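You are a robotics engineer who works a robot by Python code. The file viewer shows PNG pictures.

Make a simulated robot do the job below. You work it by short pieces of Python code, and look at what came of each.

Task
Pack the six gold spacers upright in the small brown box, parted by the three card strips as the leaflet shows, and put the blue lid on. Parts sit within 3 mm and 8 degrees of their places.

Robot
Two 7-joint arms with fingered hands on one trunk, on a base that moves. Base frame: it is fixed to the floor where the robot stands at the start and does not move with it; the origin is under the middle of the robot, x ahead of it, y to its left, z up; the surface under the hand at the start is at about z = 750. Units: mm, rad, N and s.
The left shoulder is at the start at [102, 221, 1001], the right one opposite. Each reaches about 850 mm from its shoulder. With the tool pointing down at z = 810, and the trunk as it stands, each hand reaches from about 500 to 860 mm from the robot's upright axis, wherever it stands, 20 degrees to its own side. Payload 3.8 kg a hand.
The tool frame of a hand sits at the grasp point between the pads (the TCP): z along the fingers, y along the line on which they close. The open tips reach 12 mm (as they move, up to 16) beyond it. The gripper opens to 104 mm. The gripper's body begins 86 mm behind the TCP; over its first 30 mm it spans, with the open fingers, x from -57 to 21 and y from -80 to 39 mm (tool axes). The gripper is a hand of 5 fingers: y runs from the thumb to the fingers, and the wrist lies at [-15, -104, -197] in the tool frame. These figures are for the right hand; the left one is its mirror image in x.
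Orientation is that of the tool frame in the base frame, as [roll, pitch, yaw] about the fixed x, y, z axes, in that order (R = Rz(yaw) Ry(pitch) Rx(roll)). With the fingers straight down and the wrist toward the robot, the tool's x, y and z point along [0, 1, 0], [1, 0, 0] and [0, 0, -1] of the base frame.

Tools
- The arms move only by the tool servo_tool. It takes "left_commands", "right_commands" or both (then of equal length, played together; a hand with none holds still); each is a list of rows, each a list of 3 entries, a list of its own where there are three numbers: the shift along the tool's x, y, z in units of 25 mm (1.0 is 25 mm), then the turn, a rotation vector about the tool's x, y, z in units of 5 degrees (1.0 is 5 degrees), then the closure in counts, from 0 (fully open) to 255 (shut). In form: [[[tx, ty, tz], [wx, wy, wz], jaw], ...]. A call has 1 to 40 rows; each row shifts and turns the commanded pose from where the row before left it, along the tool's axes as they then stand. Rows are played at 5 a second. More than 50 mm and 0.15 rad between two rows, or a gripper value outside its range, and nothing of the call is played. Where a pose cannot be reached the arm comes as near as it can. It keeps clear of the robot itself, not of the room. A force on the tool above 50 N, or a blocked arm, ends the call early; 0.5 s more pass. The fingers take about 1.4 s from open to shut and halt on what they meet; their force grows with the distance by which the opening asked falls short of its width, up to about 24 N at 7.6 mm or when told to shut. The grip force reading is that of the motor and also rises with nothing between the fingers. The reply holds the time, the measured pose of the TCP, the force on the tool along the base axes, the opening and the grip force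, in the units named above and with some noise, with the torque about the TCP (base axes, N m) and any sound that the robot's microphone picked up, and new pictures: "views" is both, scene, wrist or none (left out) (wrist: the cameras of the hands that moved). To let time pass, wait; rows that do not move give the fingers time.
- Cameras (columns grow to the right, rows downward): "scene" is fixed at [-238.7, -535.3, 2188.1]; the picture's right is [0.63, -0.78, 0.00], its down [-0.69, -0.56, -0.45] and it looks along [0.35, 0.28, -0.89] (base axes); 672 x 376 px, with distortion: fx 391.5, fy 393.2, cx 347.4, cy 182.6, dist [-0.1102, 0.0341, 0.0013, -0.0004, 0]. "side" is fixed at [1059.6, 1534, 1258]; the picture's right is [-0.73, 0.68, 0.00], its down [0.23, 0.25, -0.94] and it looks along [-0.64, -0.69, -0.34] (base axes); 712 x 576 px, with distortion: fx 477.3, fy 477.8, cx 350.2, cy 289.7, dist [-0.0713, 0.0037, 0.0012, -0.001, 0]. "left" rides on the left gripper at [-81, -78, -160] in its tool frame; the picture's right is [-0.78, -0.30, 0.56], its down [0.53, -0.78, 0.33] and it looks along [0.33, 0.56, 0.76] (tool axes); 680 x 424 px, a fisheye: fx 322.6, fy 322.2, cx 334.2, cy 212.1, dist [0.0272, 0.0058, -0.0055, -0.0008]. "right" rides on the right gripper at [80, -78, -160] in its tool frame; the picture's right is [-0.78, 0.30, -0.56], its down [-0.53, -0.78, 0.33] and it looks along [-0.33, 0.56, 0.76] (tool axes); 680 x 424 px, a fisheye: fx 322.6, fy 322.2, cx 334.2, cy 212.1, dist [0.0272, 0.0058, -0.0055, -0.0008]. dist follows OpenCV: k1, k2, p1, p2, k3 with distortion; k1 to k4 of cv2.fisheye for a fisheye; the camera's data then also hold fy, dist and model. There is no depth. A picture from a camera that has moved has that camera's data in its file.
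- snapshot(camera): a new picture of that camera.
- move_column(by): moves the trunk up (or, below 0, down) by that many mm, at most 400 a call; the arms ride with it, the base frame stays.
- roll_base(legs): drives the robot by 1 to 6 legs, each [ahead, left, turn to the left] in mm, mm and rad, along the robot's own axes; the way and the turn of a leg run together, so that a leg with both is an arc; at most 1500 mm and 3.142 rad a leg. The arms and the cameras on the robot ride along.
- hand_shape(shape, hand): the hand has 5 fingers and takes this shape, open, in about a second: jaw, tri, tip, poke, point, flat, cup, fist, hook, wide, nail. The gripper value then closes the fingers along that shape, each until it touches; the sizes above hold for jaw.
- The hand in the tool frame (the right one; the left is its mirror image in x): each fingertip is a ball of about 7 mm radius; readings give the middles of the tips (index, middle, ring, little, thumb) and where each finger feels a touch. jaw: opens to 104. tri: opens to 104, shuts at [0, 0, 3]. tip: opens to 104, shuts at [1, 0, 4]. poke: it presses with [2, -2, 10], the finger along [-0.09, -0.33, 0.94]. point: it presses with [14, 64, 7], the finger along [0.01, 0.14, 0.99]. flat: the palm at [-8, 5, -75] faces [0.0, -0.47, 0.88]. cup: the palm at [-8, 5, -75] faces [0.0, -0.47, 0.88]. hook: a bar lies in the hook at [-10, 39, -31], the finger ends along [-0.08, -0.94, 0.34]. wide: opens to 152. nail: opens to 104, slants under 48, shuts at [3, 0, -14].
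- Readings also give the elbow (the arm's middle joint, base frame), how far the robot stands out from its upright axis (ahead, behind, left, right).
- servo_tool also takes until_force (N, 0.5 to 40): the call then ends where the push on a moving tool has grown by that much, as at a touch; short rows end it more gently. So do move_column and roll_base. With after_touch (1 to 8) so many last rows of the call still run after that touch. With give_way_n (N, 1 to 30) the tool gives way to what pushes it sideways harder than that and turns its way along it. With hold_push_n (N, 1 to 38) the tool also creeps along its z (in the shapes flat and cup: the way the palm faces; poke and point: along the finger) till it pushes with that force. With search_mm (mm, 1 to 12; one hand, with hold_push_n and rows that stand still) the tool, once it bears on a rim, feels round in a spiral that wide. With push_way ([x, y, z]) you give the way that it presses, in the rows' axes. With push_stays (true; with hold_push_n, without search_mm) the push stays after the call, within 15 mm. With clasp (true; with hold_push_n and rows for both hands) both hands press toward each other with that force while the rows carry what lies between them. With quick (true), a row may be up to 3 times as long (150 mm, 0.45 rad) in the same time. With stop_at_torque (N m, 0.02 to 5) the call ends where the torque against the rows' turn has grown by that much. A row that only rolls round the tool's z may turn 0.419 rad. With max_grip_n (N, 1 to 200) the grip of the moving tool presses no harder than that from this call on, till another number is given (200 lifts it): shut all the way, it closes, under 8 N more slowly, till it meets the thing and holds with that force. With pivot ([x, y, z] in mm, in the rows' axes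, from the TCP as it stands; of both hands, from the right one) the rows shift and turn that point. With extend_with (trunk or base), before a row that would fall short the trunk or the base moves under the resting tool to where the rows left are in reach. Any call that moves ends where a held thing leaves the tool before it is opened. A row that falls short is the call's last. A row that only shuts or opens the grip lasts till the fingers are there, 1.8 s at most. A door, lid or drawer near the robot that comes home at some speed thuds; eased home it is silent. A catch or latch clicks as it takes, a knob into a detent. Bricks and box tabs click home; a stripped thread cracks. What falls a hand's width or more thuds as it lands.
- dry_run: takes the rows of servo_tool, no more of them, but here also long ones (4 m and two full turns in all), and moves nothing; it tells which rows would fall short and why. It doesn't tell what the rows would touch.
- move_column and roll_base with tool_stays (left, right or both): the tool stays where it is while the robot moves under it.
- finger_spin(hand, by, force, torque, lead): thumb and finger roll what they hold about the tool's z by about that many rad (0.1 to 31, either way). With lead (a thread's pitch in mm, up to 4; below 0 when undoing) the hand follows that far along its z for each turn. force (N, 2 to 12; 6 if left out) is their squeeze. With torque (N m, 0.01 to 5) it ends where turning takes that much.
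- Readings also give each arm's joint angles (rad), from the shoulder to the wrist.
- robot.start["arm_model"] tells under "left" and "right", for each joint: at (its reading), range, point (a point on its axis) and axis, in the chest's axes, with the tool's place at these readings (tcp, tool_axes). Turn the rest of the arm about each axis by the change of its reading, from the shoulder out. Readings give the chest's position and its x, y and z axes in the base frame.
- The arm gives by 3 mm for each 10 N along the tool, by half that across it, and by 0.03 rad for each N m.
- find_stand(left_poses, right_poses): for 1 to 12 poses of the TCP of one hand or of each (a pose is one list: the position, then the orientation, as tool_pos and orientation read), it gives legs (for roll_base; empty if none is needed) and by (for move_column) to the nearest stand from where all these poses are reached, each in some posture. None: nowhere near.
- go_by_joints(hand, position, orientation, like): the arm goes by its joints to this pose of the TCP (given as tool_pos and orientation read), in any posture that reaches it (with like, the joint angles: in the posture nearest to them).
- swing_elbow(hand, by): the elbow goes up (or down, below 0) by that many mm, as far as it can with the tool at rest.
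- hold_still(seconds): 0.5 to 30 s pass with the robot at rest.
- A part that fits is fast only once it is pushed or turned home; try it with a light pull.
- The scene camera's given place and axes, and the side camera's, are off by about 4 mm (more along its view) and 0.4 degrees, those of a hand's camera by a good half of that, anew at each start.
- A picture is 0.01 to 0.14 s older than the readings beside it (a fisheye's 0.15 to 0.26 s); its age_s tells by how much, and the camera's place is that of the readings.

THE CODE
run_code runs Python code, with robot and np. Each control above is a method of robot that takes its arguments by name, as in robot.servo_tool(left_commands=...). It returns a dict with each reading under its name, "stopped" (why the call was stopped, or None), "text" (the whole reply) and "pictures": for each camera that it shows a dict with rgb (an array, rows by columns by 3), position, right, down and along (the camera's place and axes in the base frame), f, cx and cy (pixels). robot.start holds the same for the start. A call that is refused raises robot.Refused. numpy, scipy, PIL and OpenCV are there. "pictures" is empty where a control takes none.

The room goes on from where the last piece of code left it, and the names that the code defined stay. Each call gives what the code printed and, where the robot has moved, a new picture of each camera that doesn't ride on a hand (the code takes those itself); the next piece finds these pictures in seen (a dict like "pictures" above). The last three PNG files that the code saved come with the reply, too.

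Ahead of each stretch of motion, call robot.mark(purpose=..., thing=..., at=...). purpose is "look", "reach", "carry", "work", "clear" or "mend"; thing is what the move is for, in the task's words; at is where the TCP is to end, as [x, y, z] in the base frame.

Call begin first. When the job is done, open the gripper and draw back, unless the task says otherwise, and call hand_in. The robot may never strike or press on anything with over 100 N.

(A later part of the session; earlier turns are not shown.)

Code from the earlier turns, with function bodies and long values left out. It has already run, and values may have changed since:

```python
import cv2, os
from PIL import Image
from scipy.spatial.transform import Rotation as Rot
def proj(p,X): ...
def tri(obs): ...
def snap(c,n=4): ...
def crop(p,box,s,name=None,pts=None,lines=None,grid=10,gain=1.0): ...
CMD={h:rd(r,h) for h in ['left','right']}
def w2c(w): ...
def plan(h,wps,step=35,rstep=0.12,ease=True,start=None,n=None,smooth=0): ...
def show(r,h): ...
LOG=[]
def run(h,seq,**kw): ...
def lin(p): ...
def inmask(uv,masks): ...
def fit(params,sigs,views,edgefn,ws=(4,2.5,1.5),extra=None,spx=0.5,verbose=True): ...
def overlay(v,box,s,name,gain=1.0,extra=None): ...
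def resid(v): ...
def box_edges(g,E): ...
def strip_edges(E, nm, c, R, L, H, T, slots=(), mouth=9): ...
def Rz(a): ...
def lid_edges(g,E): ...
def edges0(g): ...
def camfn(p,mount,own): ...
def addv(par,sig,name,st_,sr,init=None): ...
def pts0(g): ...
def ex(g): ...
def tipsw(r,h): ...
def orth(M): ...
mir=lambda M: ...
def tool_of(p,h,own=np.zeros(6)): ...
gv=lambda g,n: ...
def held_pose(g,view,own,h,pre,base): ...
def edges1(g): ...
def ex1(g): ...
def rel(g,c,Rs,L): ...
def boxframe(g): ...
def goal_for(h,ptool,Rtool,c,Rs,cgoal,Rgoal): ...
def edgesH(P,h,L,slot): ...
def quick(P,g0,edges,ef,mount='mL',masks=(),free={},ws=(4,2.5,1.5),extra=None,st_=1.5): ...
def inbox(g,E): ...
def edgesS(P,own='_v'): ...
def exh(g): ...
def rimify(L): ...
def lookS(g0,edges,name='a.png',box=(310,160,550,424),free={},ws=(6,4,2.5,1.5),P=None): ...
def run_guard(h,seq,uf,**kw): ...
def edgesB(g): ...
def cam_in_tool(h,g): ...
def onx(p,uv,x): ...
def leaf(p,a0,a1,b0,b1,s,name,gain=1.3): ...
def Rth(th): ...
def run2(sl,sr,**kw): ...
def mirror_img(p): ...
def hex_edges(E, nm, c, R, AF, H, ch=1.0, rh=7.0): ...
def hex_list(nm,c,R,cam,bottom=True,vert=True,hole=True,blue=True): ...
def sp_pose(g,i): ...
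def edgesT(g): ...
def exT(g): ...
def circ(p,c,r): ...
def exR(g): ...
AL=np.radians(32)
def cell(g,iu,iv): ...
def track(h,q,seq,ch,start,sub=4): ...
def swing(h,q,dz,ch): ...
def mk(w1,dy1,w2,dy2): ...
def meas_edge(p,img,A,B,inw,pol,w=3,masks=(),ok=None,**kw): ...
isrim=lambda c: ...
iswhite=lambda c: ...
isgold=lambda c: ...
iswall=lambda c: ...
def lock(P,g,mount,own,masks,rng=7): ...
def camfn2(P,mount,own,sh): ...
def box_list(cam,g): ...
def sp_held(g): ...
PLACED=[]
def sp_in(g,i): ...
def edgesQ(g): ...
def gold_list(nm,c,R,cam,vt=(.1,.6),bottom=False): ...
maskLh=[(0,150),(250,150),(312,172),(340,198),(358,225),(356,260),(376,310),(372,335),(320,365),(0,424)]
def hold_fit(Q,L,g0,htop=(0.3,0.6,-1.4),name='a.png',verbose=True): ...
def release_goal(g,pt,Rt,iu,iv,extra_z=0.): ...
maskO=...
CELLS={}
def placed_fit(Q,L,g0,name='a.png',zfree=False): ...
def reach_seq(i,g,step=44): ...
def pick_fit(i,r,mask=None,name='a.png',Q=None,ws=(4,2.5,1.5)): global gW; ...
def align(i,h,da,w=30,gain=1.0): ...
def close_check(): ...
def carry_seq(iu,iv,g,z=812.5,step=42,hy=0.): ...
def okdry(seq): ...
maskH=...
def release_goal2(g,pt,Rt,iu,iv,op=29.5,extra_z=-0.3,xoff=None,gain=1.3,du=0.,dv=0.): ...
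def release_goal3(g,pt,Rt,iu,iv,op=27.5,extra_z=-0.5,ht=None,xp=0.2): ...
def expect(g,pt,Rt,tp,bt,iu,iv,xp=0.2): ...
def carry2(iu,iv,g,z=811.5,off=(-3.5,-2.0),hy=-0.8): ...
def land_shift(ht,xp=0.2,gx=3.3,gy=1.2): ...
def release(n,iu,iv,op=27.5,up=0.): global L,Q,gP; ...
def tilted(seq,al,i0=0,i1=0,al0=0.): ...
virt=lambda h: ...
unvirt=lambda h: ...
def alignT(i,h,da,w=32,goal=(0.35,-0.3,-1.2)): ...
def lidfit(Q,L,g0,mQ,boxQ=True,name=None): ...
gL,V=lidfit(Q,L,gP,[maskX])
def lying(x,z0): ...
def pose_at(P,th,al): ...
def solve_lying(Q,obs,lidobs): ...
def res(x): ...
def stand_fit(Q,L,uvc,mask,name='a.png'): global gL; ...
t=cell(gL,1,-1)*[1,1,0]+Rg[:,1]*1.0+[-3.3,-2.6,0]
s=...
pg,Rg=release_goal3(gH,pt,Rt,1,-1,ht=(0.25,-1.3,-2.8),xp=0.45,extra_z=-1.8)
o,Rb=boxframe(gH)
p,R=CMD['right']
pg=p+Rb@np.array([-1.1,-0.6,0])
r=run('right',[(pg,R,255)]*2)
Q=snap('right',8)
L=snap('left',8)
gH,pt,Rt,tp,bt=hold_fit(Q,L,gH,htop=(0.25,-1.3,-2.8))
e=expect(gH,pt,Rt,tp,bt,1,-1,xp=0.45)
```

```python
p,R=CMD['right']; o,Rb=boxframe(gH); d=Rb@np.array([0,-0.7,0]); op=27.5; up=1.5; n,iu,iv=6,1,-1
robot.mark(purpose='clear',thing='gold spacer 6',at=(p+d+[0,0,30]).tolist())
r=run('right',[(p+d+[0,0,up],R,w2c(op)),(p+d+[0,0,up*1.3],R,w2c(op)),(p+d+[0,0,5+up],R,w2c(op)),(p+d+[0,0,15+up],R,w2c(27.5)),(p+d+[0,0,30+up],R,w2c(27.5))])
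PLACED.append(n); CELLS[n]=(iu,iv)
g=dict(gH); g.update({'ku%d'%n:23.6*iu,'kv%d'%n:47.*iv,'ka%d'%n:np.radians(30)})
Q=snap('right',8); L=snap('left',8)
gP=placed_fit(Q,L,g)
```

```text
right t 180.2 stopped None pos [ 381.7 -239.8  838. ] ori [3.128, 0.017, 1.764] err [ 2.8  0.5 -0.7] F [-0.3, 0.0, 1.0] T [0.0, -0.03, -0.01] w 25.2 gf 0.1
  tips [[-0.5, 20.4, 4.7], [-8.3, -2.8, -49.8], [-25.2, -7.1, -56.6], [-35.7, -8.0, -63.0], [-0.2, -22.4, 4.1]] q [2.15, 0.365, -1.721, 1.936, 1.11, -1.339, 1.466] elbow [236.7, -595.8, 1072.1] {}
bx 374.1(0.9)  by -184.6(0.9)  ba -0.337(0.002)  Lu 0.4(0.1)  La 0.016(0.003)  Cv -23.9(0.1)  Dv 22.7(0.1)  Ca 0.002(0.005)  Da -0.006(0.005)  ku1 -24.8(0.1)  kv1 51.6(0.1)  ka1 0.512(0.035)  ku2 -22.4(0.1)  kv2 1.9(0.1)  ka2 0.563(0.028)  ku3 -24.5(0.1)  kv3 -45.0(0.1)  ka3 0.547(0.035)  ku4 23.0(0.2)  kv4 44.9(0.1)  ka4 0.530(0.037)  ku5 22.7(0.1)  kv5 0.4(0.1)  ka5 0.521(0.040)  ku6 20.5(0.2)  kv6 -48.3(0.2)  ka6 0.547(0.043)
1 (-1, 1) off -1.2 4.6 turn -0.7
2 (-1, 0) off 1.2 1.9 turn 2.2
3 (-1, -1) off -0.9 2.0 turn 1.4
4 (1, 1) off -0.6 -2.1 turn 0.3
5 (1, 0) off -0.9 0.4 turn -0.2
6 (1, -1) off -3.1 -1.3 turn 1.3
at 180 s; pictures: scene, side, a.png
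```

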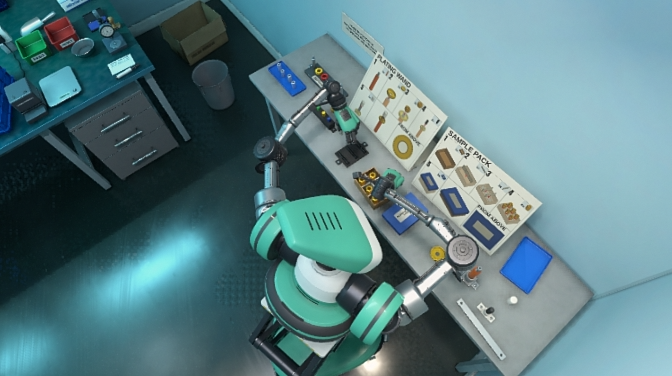

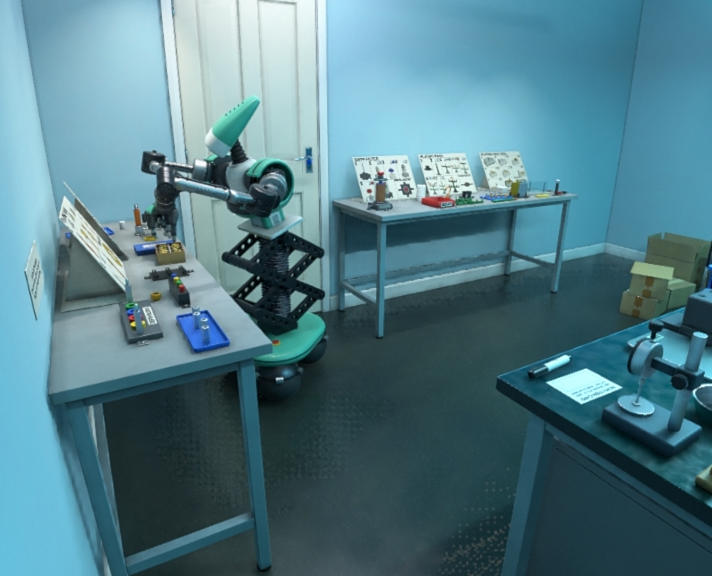

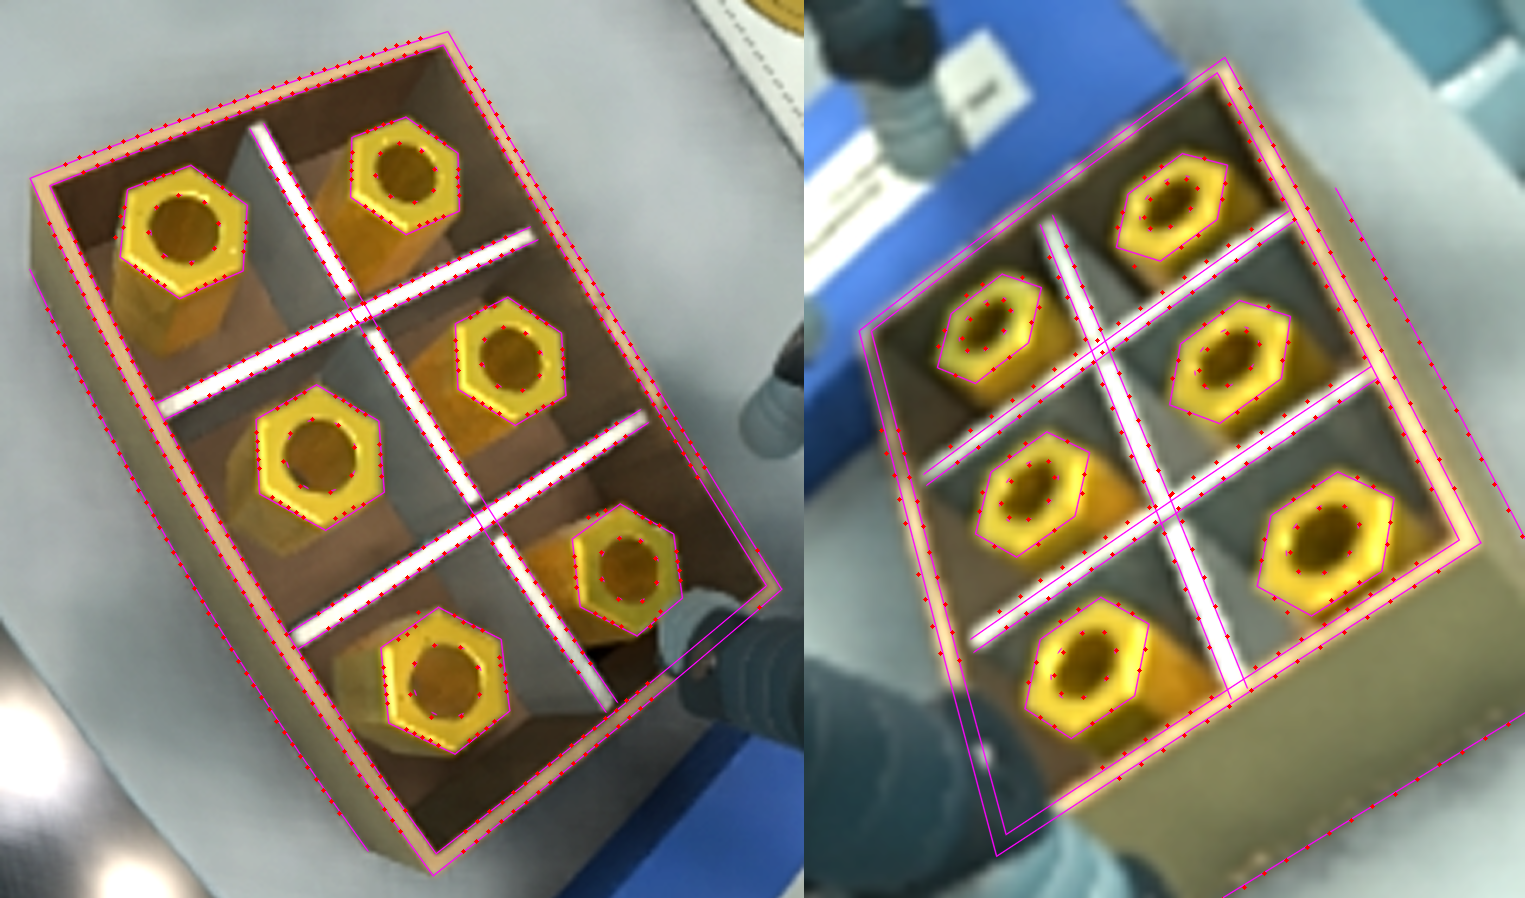

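```python
pt,Rt=tool_of(Q,'right',gv(gP,'_v'))
print(pt,Rt)
crop(Q,(285,165,425,365),5,'a.png'); crop(L,(225,20,335,140),9,'b.png')
```

```text
[ 381.06712948 -239.94157708  837.04718406] [[-0.19146292  0.98137441  0.01569151]
 [ 0.98136402  0.19167792 -0.01357334]
 [-0.01632824  0.01280029 -0.99978475]]
(p, box, s, name=None, pts=None, lines=None, grid=10, gain=1.0)
at 180 s; pictures: a.png, b.png
```

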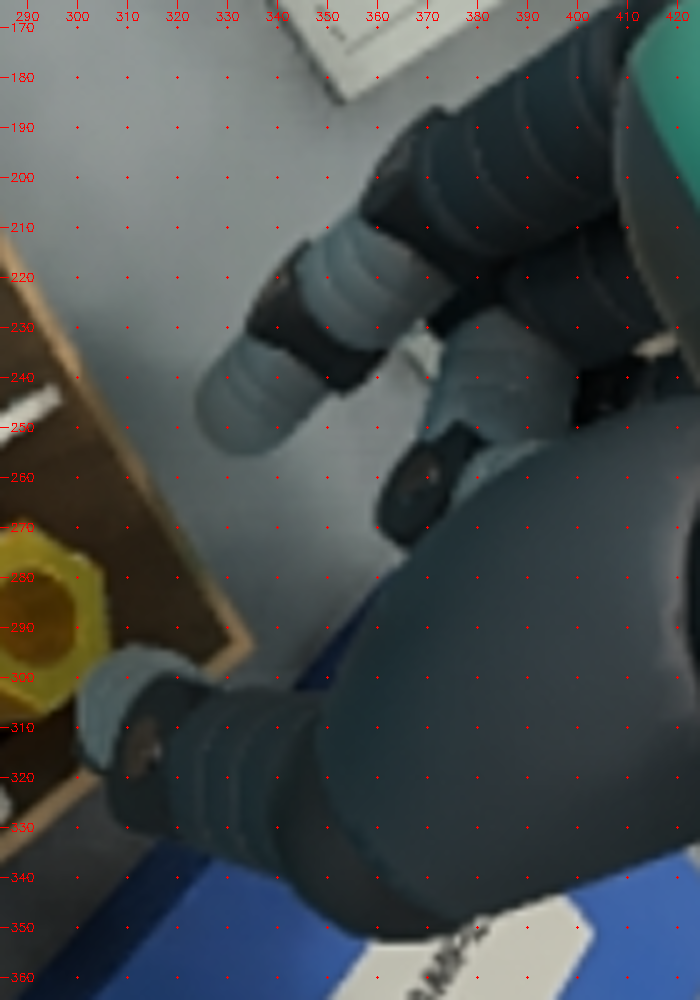

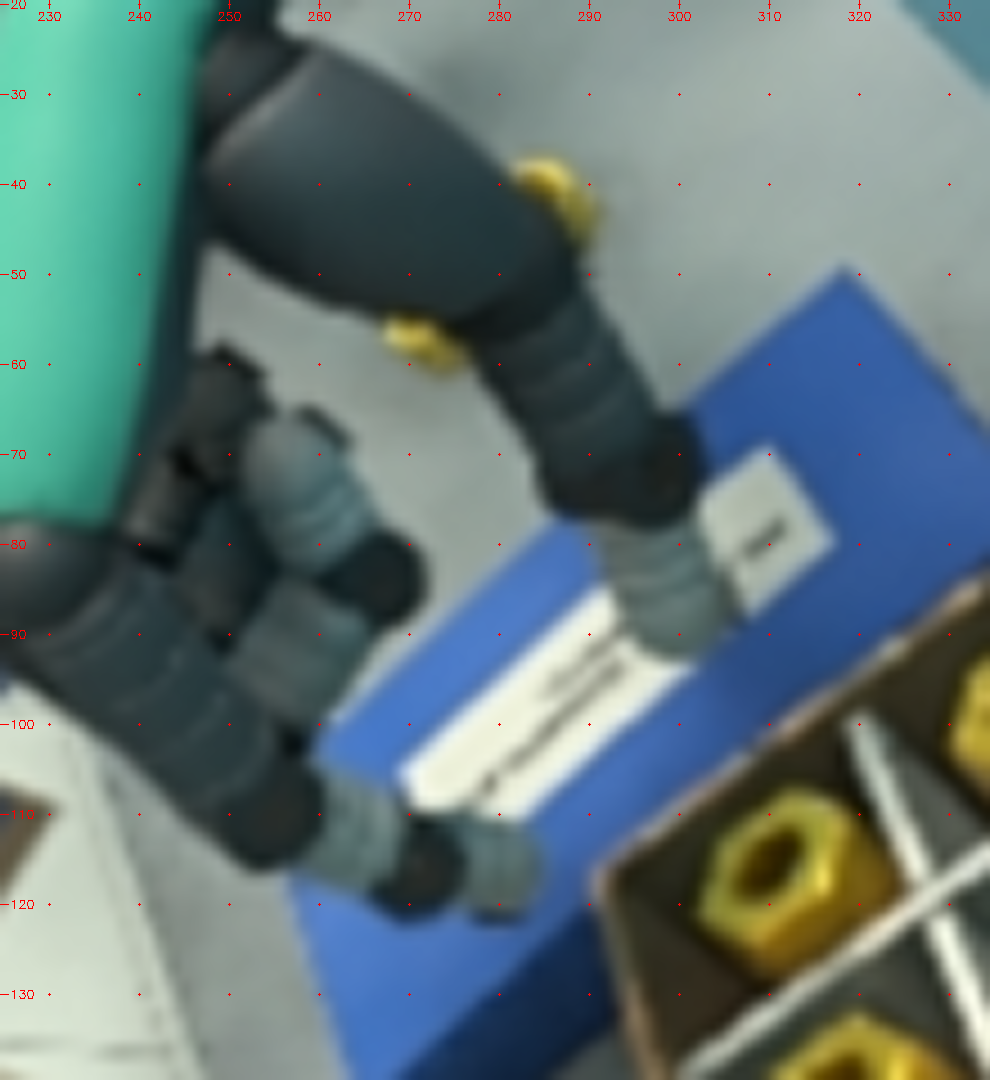

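```python
par={k:v for k,v in gP.items()}
def cams(Q,L,g0,mQ):
    par={k:v for k,v in g0.items() if k[0]!='q'}; sg=dict(bx=1.5,by=1.5,ba=.015); addv(par,sg,'_v',1.5,.0015); addv(par,sg,'_w',1.5,.0015)
    V=[]
    for P,m,own,mk_ in [(Q,'mR','_v',mQ),(L,'mL','_w',[maskLh])]:
        sh=lock(P,par,m,own,mk_); V.append(dict(p=P,cam=camfn2(P,m,own,sh),masks=mk_,edges=box_list(P['position'],par),sh=sh))
    g=fit(par,sg,V,edgesQ,ws=(3.5,2.5,1.5),verbose=False)
    return g,V,tool_of(Q,'right',gv(g,'_v')+np.r_[V[0]['sh'],0,0,0])
g,V,(pt,Rt)=cams(Q,L,gP,[maskO])
for nm,a,b in [('itip',(334,245.5),(279.5,116.5)),('idip',(349,229),(269,115)),('ipip',(374,204),(254,109)),('ttip',(312,306),(299.5,87)),('tip',(321,316.5),(293.5,73)),('tmcp',(366,328),(281,50))]:
    X,e=tri([(V[0]['q'],np.array(a,float)),(V[1]['q'],np.array(b,float))]); print(nm,(Rt.T@(X-pt)).round(1),e)
print(maskO,maskH,maskLh)
```

```text
itip [ 0.2 21.3  4.1] [array([-0.3,  0.1]), array([-0.1, -0. ])]
idip [  1.7  28.1 -10.4] [array([-0.6,  0.3]), array([-0.3, -0. ])]
ipip [  5.2  34.2 -34.5] [array([-2.3,  1. ]), array([-1.2, -0.1])]
ttip [  1.7 -22.4   1.5] [array([-0.1,  0. ]), array([-0., -0.])]
tip [  3.1 -30.4 -17.2] [array([ 2. , -1.1]), array([ 1. , -0.2])]
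tmcp [ -0.  -38.5 -49.6] [array([-2.9,  1.4]), array([-1.2,  0.1])]
[(323, 240), (334, 222), (345, 205), (360, 190), (420, 150), (680, 150), (680, 424), (480, 424), (447, 335), (370, 362), (340, 350), (304, 336), (296, 312), (304, 297), (325, 299), (348, 303), (358, 275), (356, 255), (345, 254), (330, 254)] [(319, 252), (328, 235), (343, 215), (365, 185), (420, 150), (680, 150), (680, 424), (480, 424), (447, 333), (370, 357), (340, 343), (307, 325), (300, 298), (310, 287), (323, 287), (335, 295), (352, 294), (366, 265), (350, 255), (340, 264), (330, 261)] [(0, 150), (250, 150), (312, 172), (340, 198), (358, 225), (356, 260), (376, 310), (372, 335), (320, 365), (0, 424)]
at 180 s; pictures: none, as the robot has not moved
```

```python
from scipy.optimize import minimize
def d_box(P,lo,hi): return np.linalg.norm(np.maximum(np.maximum(np.array(lo)-P,P-np.array(hi)),0),axis=-1)
def d_pack(P,g):
    u,v,z=P.T; out={}
    out['side']=np.hypot(np.maximum(45.55-abs(u),0),np.maximum(z,0)); out['end']=np.hypot(np.maximum(68.9-abs(v),0),np.maximum(z,0))
    out['long']=np.hypot(np.maximum(abs(u-g['Lu']+g['La']*v)-1.65,0),np.maximum(z+4.6,0))
    out['short']=np.hypot(np.maximum(np.minimum(abs(v-g['Cv']),abs(v-g['Dv']))-1.65,0),np.maximum(z+4.6,0))
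    return out
def d_hex(P,c,a):
    d=P[:,:2]-c; ang=(np.arctan2(d[:,1],d[:,0])-a+np.pi/6)%(np.pi/3)-np.pi/6; rr=np.linalg.norm(d,axis=1)
    hd=np.hypot(np.maximum(rr*np.cos(ang)-11.83,0),np.maximum(abs(rr*np.sin(ang))-6.83,0)*(rr*np.cos(ang)>11.83))
    return np.hypot(hd,np.maximum(P[:,2]+1.6,0)),hd
def Rloc(th,be): return Rth(th)@Rot.from_rotvec([be,0,0]).as_matrix()
def links(p,R,yi,yt):
    t=np.linspace(0,1,12)[:,None]
    I=np.array([0.1,yi,4.1])+t*np.array([1,6.8,-14.5]); T=np.array([0.2,yt,2.8])+t*np.array([1,8,-18.7])
    return (p+I@R.T,6.9+1.0*t[:,0]),(p+T@R.T,7.5+1.4*t[:,0])
def clear(p,R,yi,yt,g,c,a):
    o={}
    for nm,(P,rad) in zip('IT',links(p,R,yi,yt)):
        for k,d in d_pack(P,g).items(): o[nm+'_'+k]=(d-rad).min()
        d,hd=d_hex(P,c,a); o[nm+'_spacer']=(d-rad).min()
    return o
def best_pinch(n,th0,lead,yi=19.3,yt=-20.3,m=0.0,goal=None):
    c=np.array([gP['ku%d'%n],gP['kv%d'%n]]); a=gP['ka%d'%n]; goal=np.array([23.4*CELLS[n][0],47*CELLS[n][1]]) if goal is None else goal
    mv=np.r_[(goal-c)*0.85,0]
    def P(x): 
        R=Rloc(x[3],x[4]); return np.r_[c+x[0]*R[:2,1]+x[1]*R[:2,0],x[2]],R
    def cons(x):
        p,R=P(x); o=clear(p,R,yi,yt,gP,c,a); o2=clear(p+mv,R,yi-2,yt+2,gP,c+mv[:2],a)
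        return np.array([v-m for v in o.values()]+[v-m for k,v in o2.items() if 'spacer' not in k])
    def zz(x):
        p,R=P(x); (I,_),(T,_)=links(p,R,yi,yt); return (I[0,2],T[0,2]) if lead=='I' else (T[0,2],I[0,2])
    f=lambda x:max(zz(x)[0],-3)+zz(x)[1]+0.5*x[1]**2+30*x[4]**2
    so=minimize(f,[0,0,9,th0,0],constraints=dict(type='ineq',fun=cons),method='SLSQP',bounds=[(-4,4),(-3,3),(-5,12),(th0-.4,th0+.4),(-.25,.25)])
    p,R=P(so.x); print(n,'lead',lead,'x',so.x[:3].round(1),'deg',np.degrees(so.x[3:]).round(1),'z lead/trail',np.round(zz(so.x),1),'tcp',p.round(1))
    print('   ',{k:round(v,1) for k,v in clear(p,R,yi,yt,gP,c,a).items() if v<3})
    return so.x,p
b6_=best_pinch(6,np.radians(42),'I'); best_pinch(6,np.radians(222),'T')
best_pinch(1,np.radians(-45),'I'); b1_=best_pinch(1,np.radians(135),'T')
```

```text
6 lead I x [1.4 0.  2.8] deg [45.1  5.1] z lead/trail [-3.   1.8] tcp [ 21.6 -47.2   2.8]
    {'I_side': np.float64(1.8), 'I_short': np.float64(1.1), 'I_spacer': np.float64(1.0), 'T_end': np.float64(0.0), 'T_long': np.float64(0.0), 'T_spacer': np.float64(0.0)}
6 lead T x [-0.8  0.3  2.4] deg [224.   -7.5] z lead/trail [-3.   0.8] tcp [ 21.4 -47.9   2.4]
    {'I_end': np.float64(0.2), 'I_long': np.float64(0.0), 'I_spacer': np.float64(-0.0), 'T_side': np.float64(2.3), 'T_short': np.float64(1.4), 'T_spacer': np.float64(0.0)}
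1 lead I x [ 2.9 -1.2  3.5] deg [-40.1   7.3] z lead/trail [-3.   3.3] tcp [-23.3  48.8   3.5]
    {'I_long': np.float64(-0.0), 'I_spacer': np.float64(2.3), 'T_side': np.float64(-0.0), 'T_end': np.float64(0.0), 'T_spacer': np.float64(-0.0)}
1 lead T x [-2.  1.  3.] deg [139.3  -9.2] z lead/trail [-3.  2.] tcp [-23.9  49.5   3. ]
    {'I_side': np.float64(0.0), 'I_end': np.float64(0.0), 'I_spacer': np.float64(-0.0), 'T_long': np.float64(0.0), 'T_spacer': np.float64(0.8)}
at 180 s; pictures: none, as the robot has not moved
```

```python
def goto_box(g,pt,Rt,pb,Rl):
    """command that puts the measured tool at pb, Rl (box frame)"""
    o,Rb=boxframe(g); return CMD['right'][0]+(o+Rb@pb-pt), Rb@Rl@Rt.T@CMD['right'][1]
def where(n,name='a.png',mask=None,tips=None):
    global Q,L,gN,pt,Rt
    Q=snap('right',8); L=snap('left',8); mask=mask or maskH
    par={k:v for k,v in gP.items() if k[0]!='q'}; par.update({k:gN[k] for k in gN if k[0] in 'bk'}); sg=dict(bx=1.5,by=1.5,ba=.015,Lu=.5,La=.006,Cv=.5,Dv=.5)
    addv(par,sg,'_v',1.5,.0015); addv(par,sg,'_w',1.5,.0015)
    for i in PLACED: sg.update({'ku%d'%i:2 if i==n else .4,'kv%d'%i:2 if i==n else .4,'ka%d'%i:.08})
    V=[]
    for P,m,own,mk_ in [(Q,'mR','_v',mask),(L,'mL','_w',maskLh)]:
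        sh=lock(P,par,m,own,[mk_]); V.append(dict(p=P,cam=camfn2(P,m,own,sh),masks=[mk_],sh=sh,edges=box_list(P['position'],par)+sum([gold_list('k%d'%i,*sp_in(par,i),P['position'],vt=None) for i in PLACED],[])))
    gN=fit(par,sg,V,edgesQ,ws=(3.5,2.5,1.5),verbose=False)
    pt,Rt=tool_of(Q,'right',gv(gN,'_v')+np.r_[V[0]['sh'],0,0,0]); o,Rb=boxframe(gN); pb=Rb.T@(pt-o); Rl=Rb.T@Rt
    print('box',round(gN['bx'],1),round(gN['by'],1),round(gN['ba'],3),'| spacer',n,'off',round(gN['ku%d'%n]-23.6*CELLS[n][0],1),round(gN['kv%d'%n]-47*CELLS[n][1],1),'turn',round(np.degrees(gN['ka%d'%n])-30,1),'| tcp',pb.round(1),'theta',np.degrees(np.arctan2(Rl[1,1],Rl[0,1])).round(1),'tool-CMD',(pt-CMD['right'][0]).round(1))
    t=LOG[-1]['right_fingertips']; yi,yt=tips or (t[0][1],t[4][1])
    (I,_),(T,_)=links(pb,Rl,yi,yt); print('index',I[0].round(1),'thumb',T[0].round(1),{k:round(float(v),1) for k,v in clear(pb,Rl,yi,yt,gN,np.array([gN['ku%d'%n],gN['kv%d'%n]]),gN['ka%d'%n]).items() if v<3})
    ims=[]
    for v in V:
        c=proj(v['q'],sp_in(gN,n)[0]); hw=55 if v is V[0] else 36; lo=(c-hw).astype(int)
        overlay(v,(lo[0],lo[1],lo[0]+2*hw,lo[1]+2*hw),800/(2*hw),'t1.png',1.5 if v is V[0] else 1.2); ims.append(np.array(Image.open('t1.png'))[:798]); os.remove('t1.png')
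    Image.fromarray(np.hstack(ims)).save(name)
    return pb,Rl
gN=dict(g); x6,p6=b6_; R6=Rloc(np.radians(44.5),np.radians(5))
pg,Rg=goto_box(g,pt,Rt,p6+[0,0,8],R6)
s=[(a,b,w2c(24.4)) for a,b,c in plan('right',[(pg,Rg,None)],step=10,rstep=0.1)]; s+=[s[-1]]*2
assert okdry(s)
robot.mark(purpose='mend',thing='gold spacer 6',at=pg.tolist())
r=run('right',s)
pb,Rl=where(6)
```

```text
right t 181.7 stopped None pos [ 376.6 -238.4  809.2] ori [-3.056, 0.007, 2.01] err [ 0.7  0.5 -2.1] F [0.6, 0.0, -0.5] T [0.02, 0.01, 0.01] w 22.0 gf 0.1
  tips [[1.9, 19.2, 4.7], [-9.4, -4.9, -48.1], [-24.6, -6.9, -55.3], [-36.2, -7.9, -61.9], [-1.3, -20.4, 2.9]] q [2.086, 0.405, -1.73, 1.888, 1.197, -1.176, 1.154] elbow [235.3, -609.5, 1053.6] {'left_mean force': [-0.12, 0.11, -0.12], 'right_mean force': [0.33, 0.18, 0.39]}
box 374.0 -184.6 -0.333 | spacer 6 off -3.1 -1.3 turn -1.7 | tcp [ 20.8 -47.8  11.5] theta 44.3 tool-CMD [ 2.1  2.3 -1.1]
index [ 34.2 -34.7   5.8] thumb [  6.  -62.   10.5] {}
at 182 s; pictures: scene, side, a.png
```

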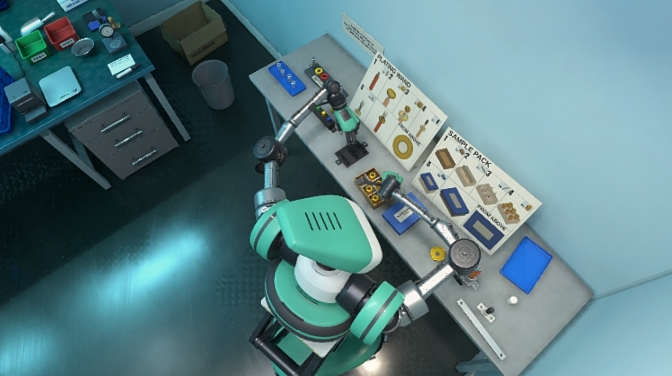

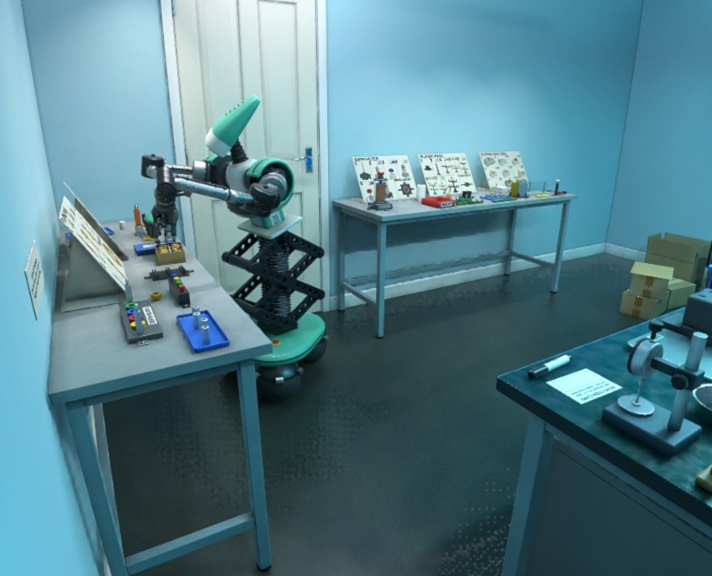

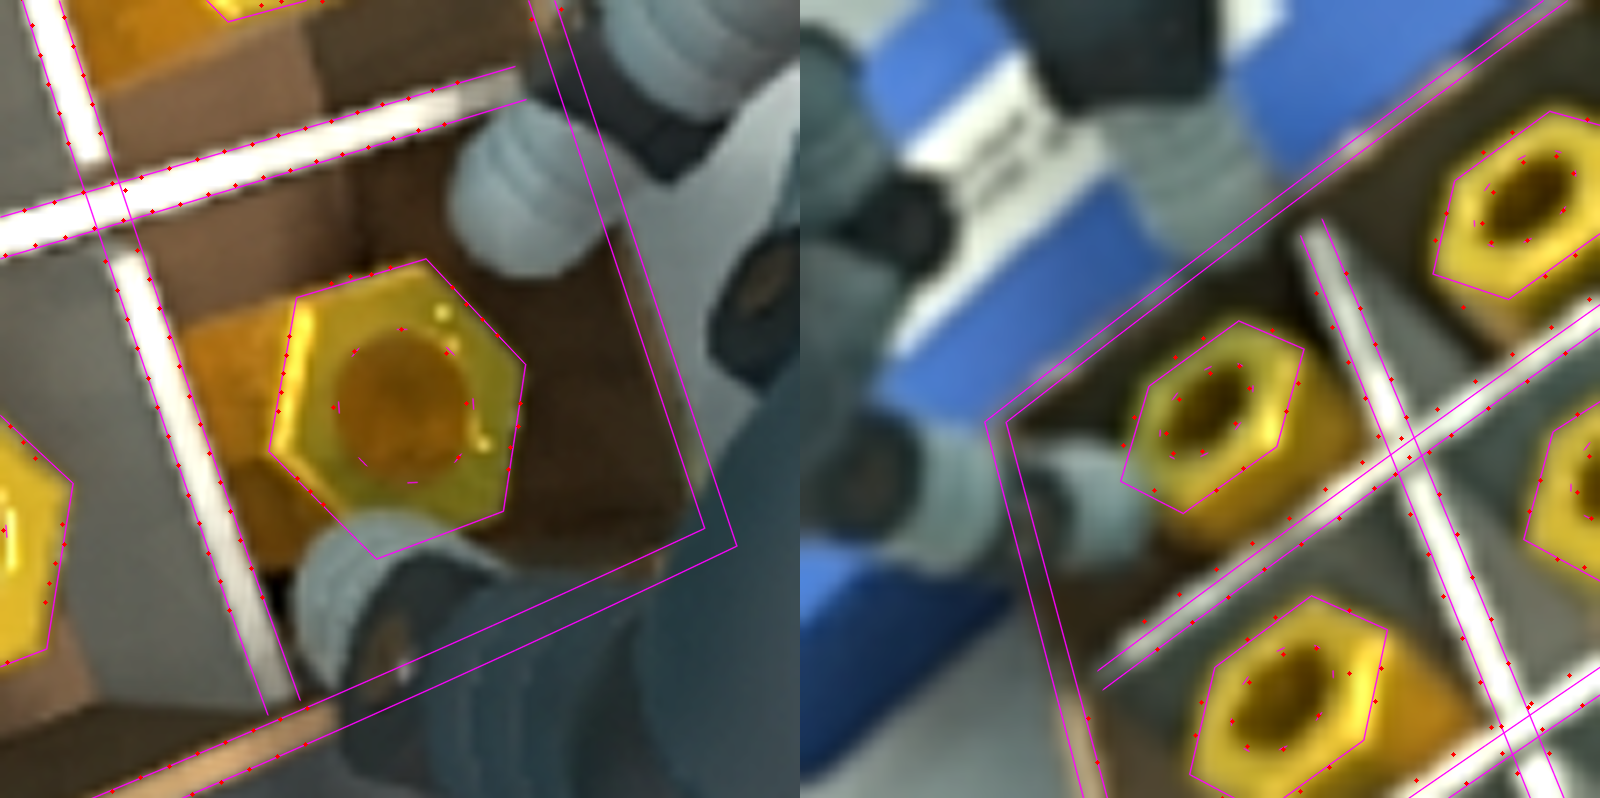

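```python
pg,Rg=goto_box(gN,pt,Rt,p6+[0,0.1,0.1],R6); Rg=CMD['right'][1]; j=w2c(24.4)
robot.mark(purpose='mend',thing='gold spacer 6',at=pg.tolist())
r=run('right',[(pg+[0,0,4],Rg,j),(pg+[0,0,1],Rg,j),(pg,Rg,j),(pg,Rg,j),(pg,Rg,j)])
pb,Rl=where(6)
```

```text
right t 183.2 stopped None pos [ 379.2 -238.   801.5] ori [-3.054, 0.004, 2.009] err [ 2.4  0.5 -1.2] F [-0.4, 0.0, 0.6] T [-0.01, -0.02, 0.0] w 24.3 gf 0.1
  tips [[-0.2, 19.3, 3.5], [-9.4, -4.9, -48.1], [-24.6, -6.9, -55.3], [-36.2, -7.9, -61.9], [-1.3, -20.4, 2.9]] q [2.072, 0.405, -1.738, 1.885, 1.182, -1.168, 1.157] elbow [239.0, -609.1, 1051.2] {'left_mean force': [-0.23, -0.05, -0.11], 'right_mean force': [-0.04, 0.33, 1.23], 'right_touch': [None, None, None, None, [4.3, -23.3, 11.8]]}
box 373.9 -184.7 -0.335 | spacer 6 off -3.1 -1.3 turn -1.3 | tcp [ 22.  -46.9   3.9] theta 44.4 tool-CMD [ 2.4  2.3 -0.1]
index [ 35.4 -33.7  -1.8] thumb [  7.2 -61.2   2.9] {'I_side': 1.7, 'I_short': 1.6, 'I_spacer': 1.4, 'T_end': 0.7, 'T_long': 0.8, 'T_spacer': 0.0}
at 183 s; pictures: scene, side, a.png
```

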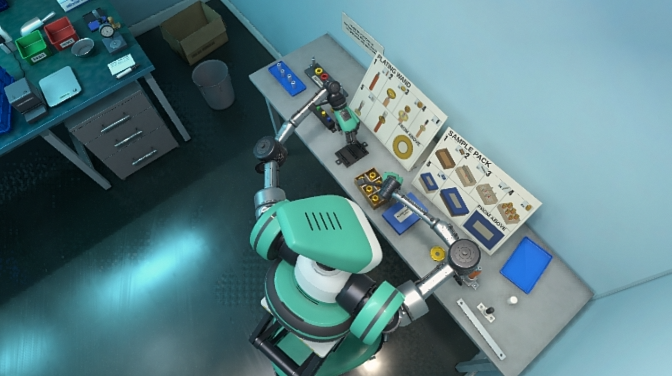

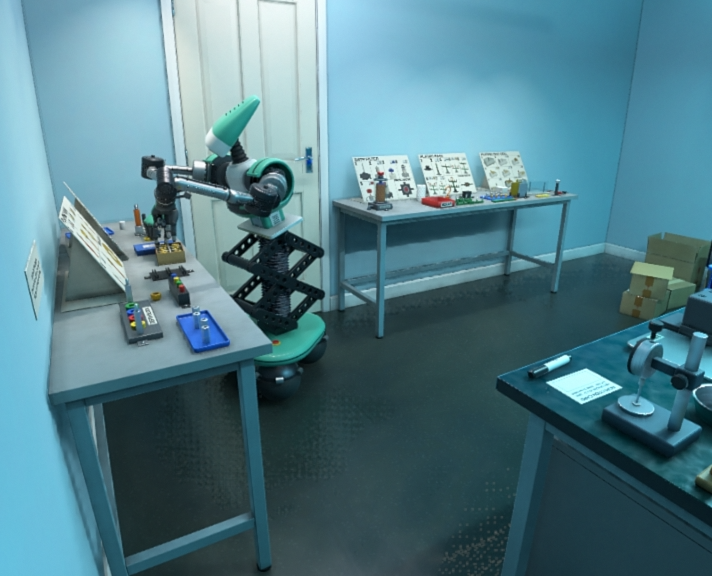

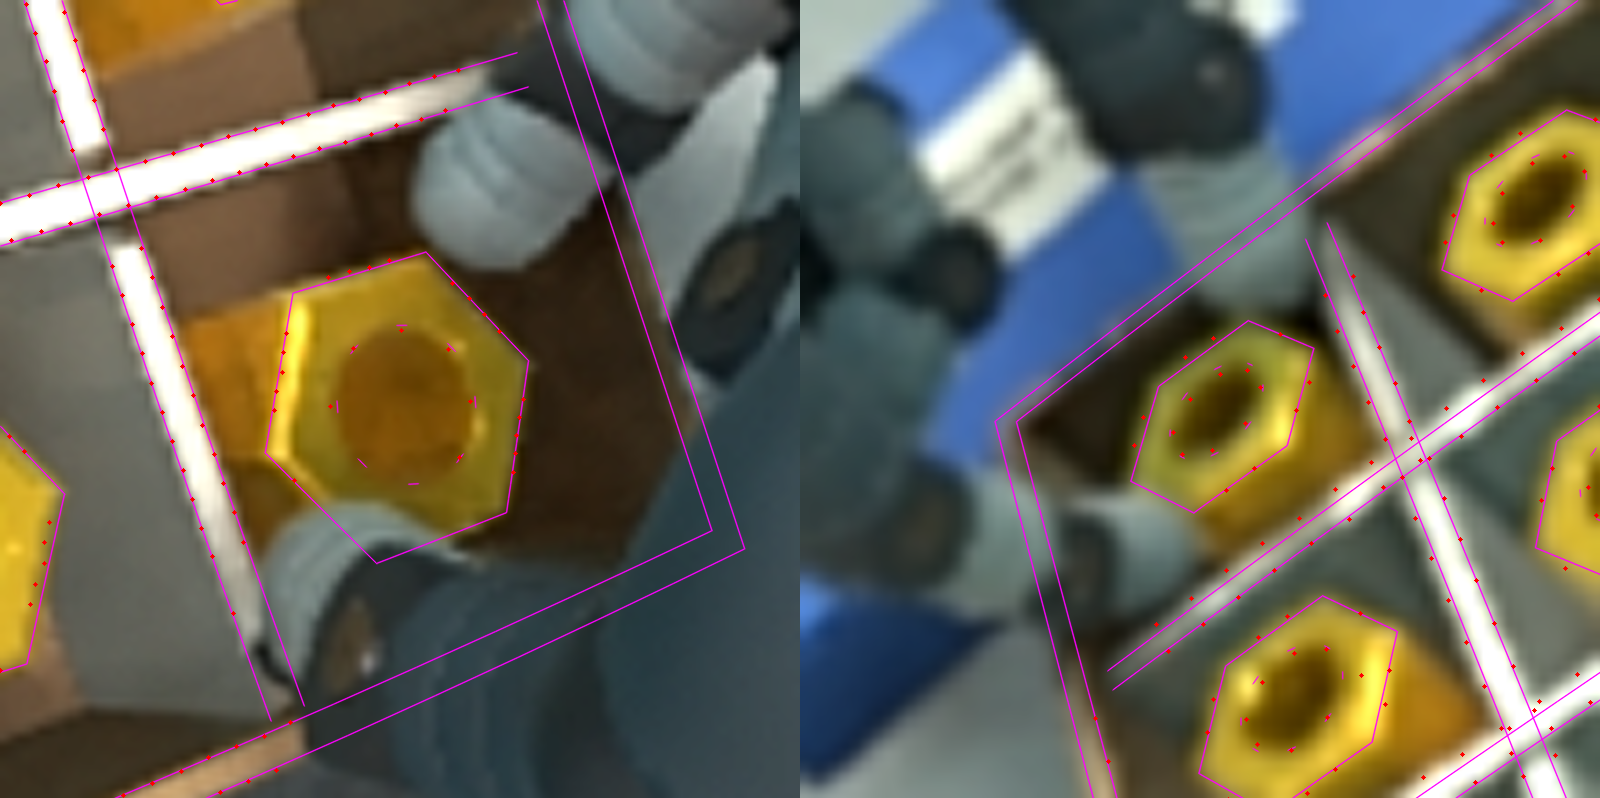

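```python
p,R=CMD['right']; Tc=np.array([0,-20.4,2.9]); R2=R@Rot.from_rotvec([np.radians(3),0,0]).as_matrix(); p2=p+R@Tc-R2@Tc+[0,0,-0.4]
robot.mark(purpose='mend',thing='gold spacer 6',at=p2.tolist())
r=run('right',[(p2,R2,w2c(24.4)),(p2,R2,255),(p2,R2,255),(p2,R2,255)],max_grip_n=5)
pb,Rl=where(6)
```

```text
right t 184.8 stopped None pos [ 377.7 -239.4  801.5] ori [-3.004, 0.008, 2.011] err [ 0.9 -0.9  0.3] F [0.1, 1.5, 2.5] T [-0.04, 0.06, -0.02] w 14.4 gf 4.8
  tips [[0.8, 13.5, 3.9], [-8.6, -3.7, -54.3], [-24.3, -7.2, -61.9], [-35.8, -8.1, -67.2], [0.0, -14.9, 2.9]] q [2.066, 0.387, -1.728, 1.841, 1.244, -1.189, 1.11] elbow [237.3, -603.1, 1047.7] {'left_mean force': [0.07, -0.21, 0.08], 'right_mean force': [0.15, 0.03, 1.9], 'right_touch': [[1.8, 7.9, 5.0], None, None, None, [-1.6, -16.1, 11.0]]}
box 373.8 -184.8 -0.338 | spacer 6 off -6.8 -3.5 turn 2.1 | tcp [ 21.5 -47.5   2.8] theta 44.5 tool-CMD [1.5 1.8 0.3]
index [ 30.6 -38.5  -3.1] thumb [ 10.6 -58.    2.1] {'I_spacer': -0.7, 'T_long': 2.7, 'T_spacer': -3.8}
at 185 s; pictures: scene, side, a.png
```

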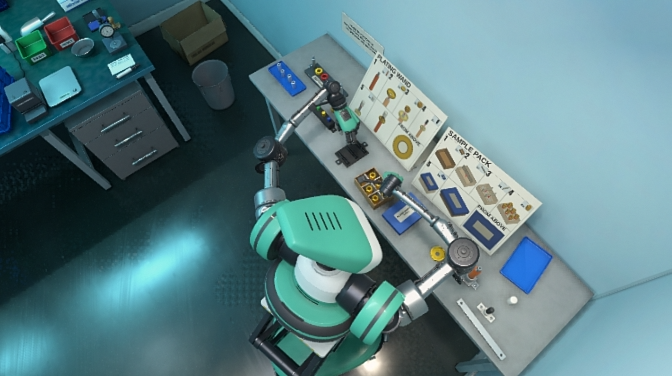

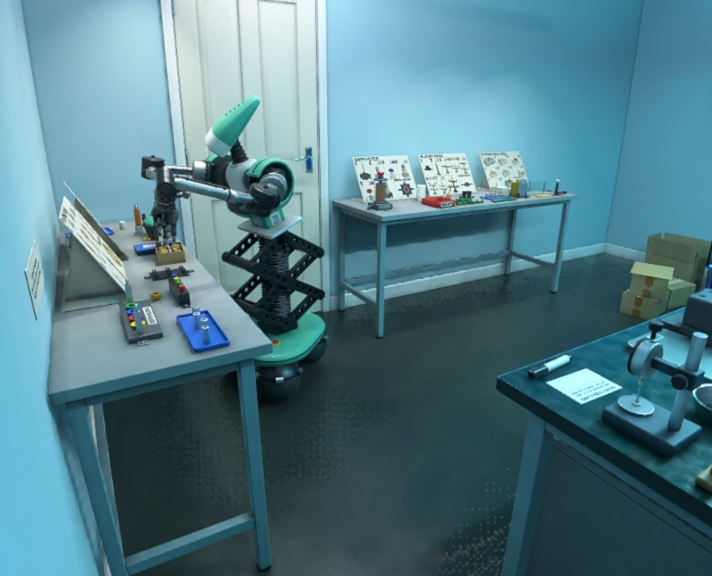

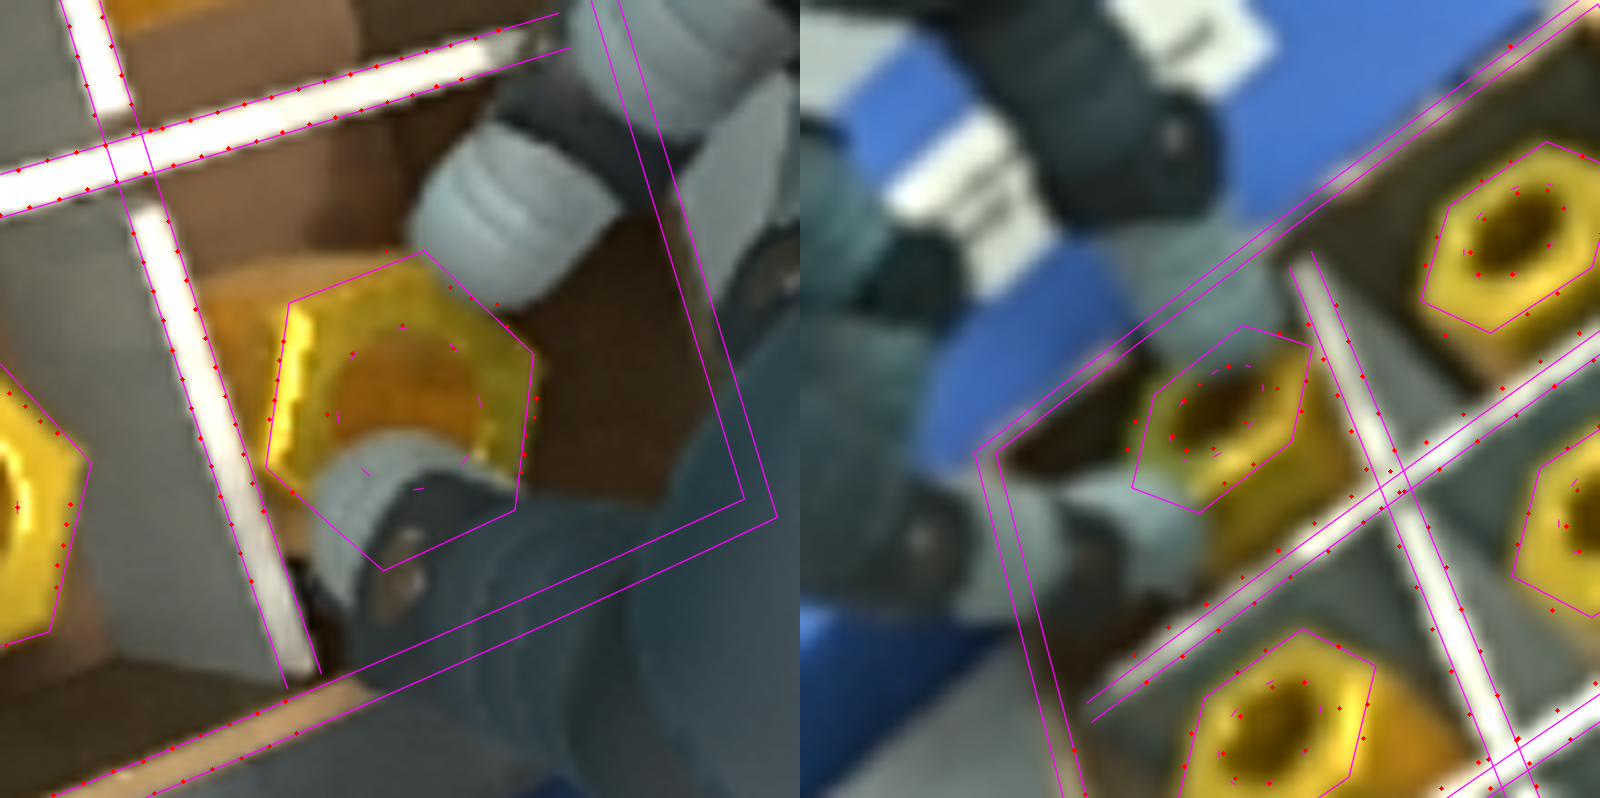

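```python
crop(Q,(270,205,390,325),8,'a.png',gain=1.8); crop(L,(280,80,340,140),16,'b.png',gain=1.3)
```

```text
at 185 s; pictures: a.png, b.png
```

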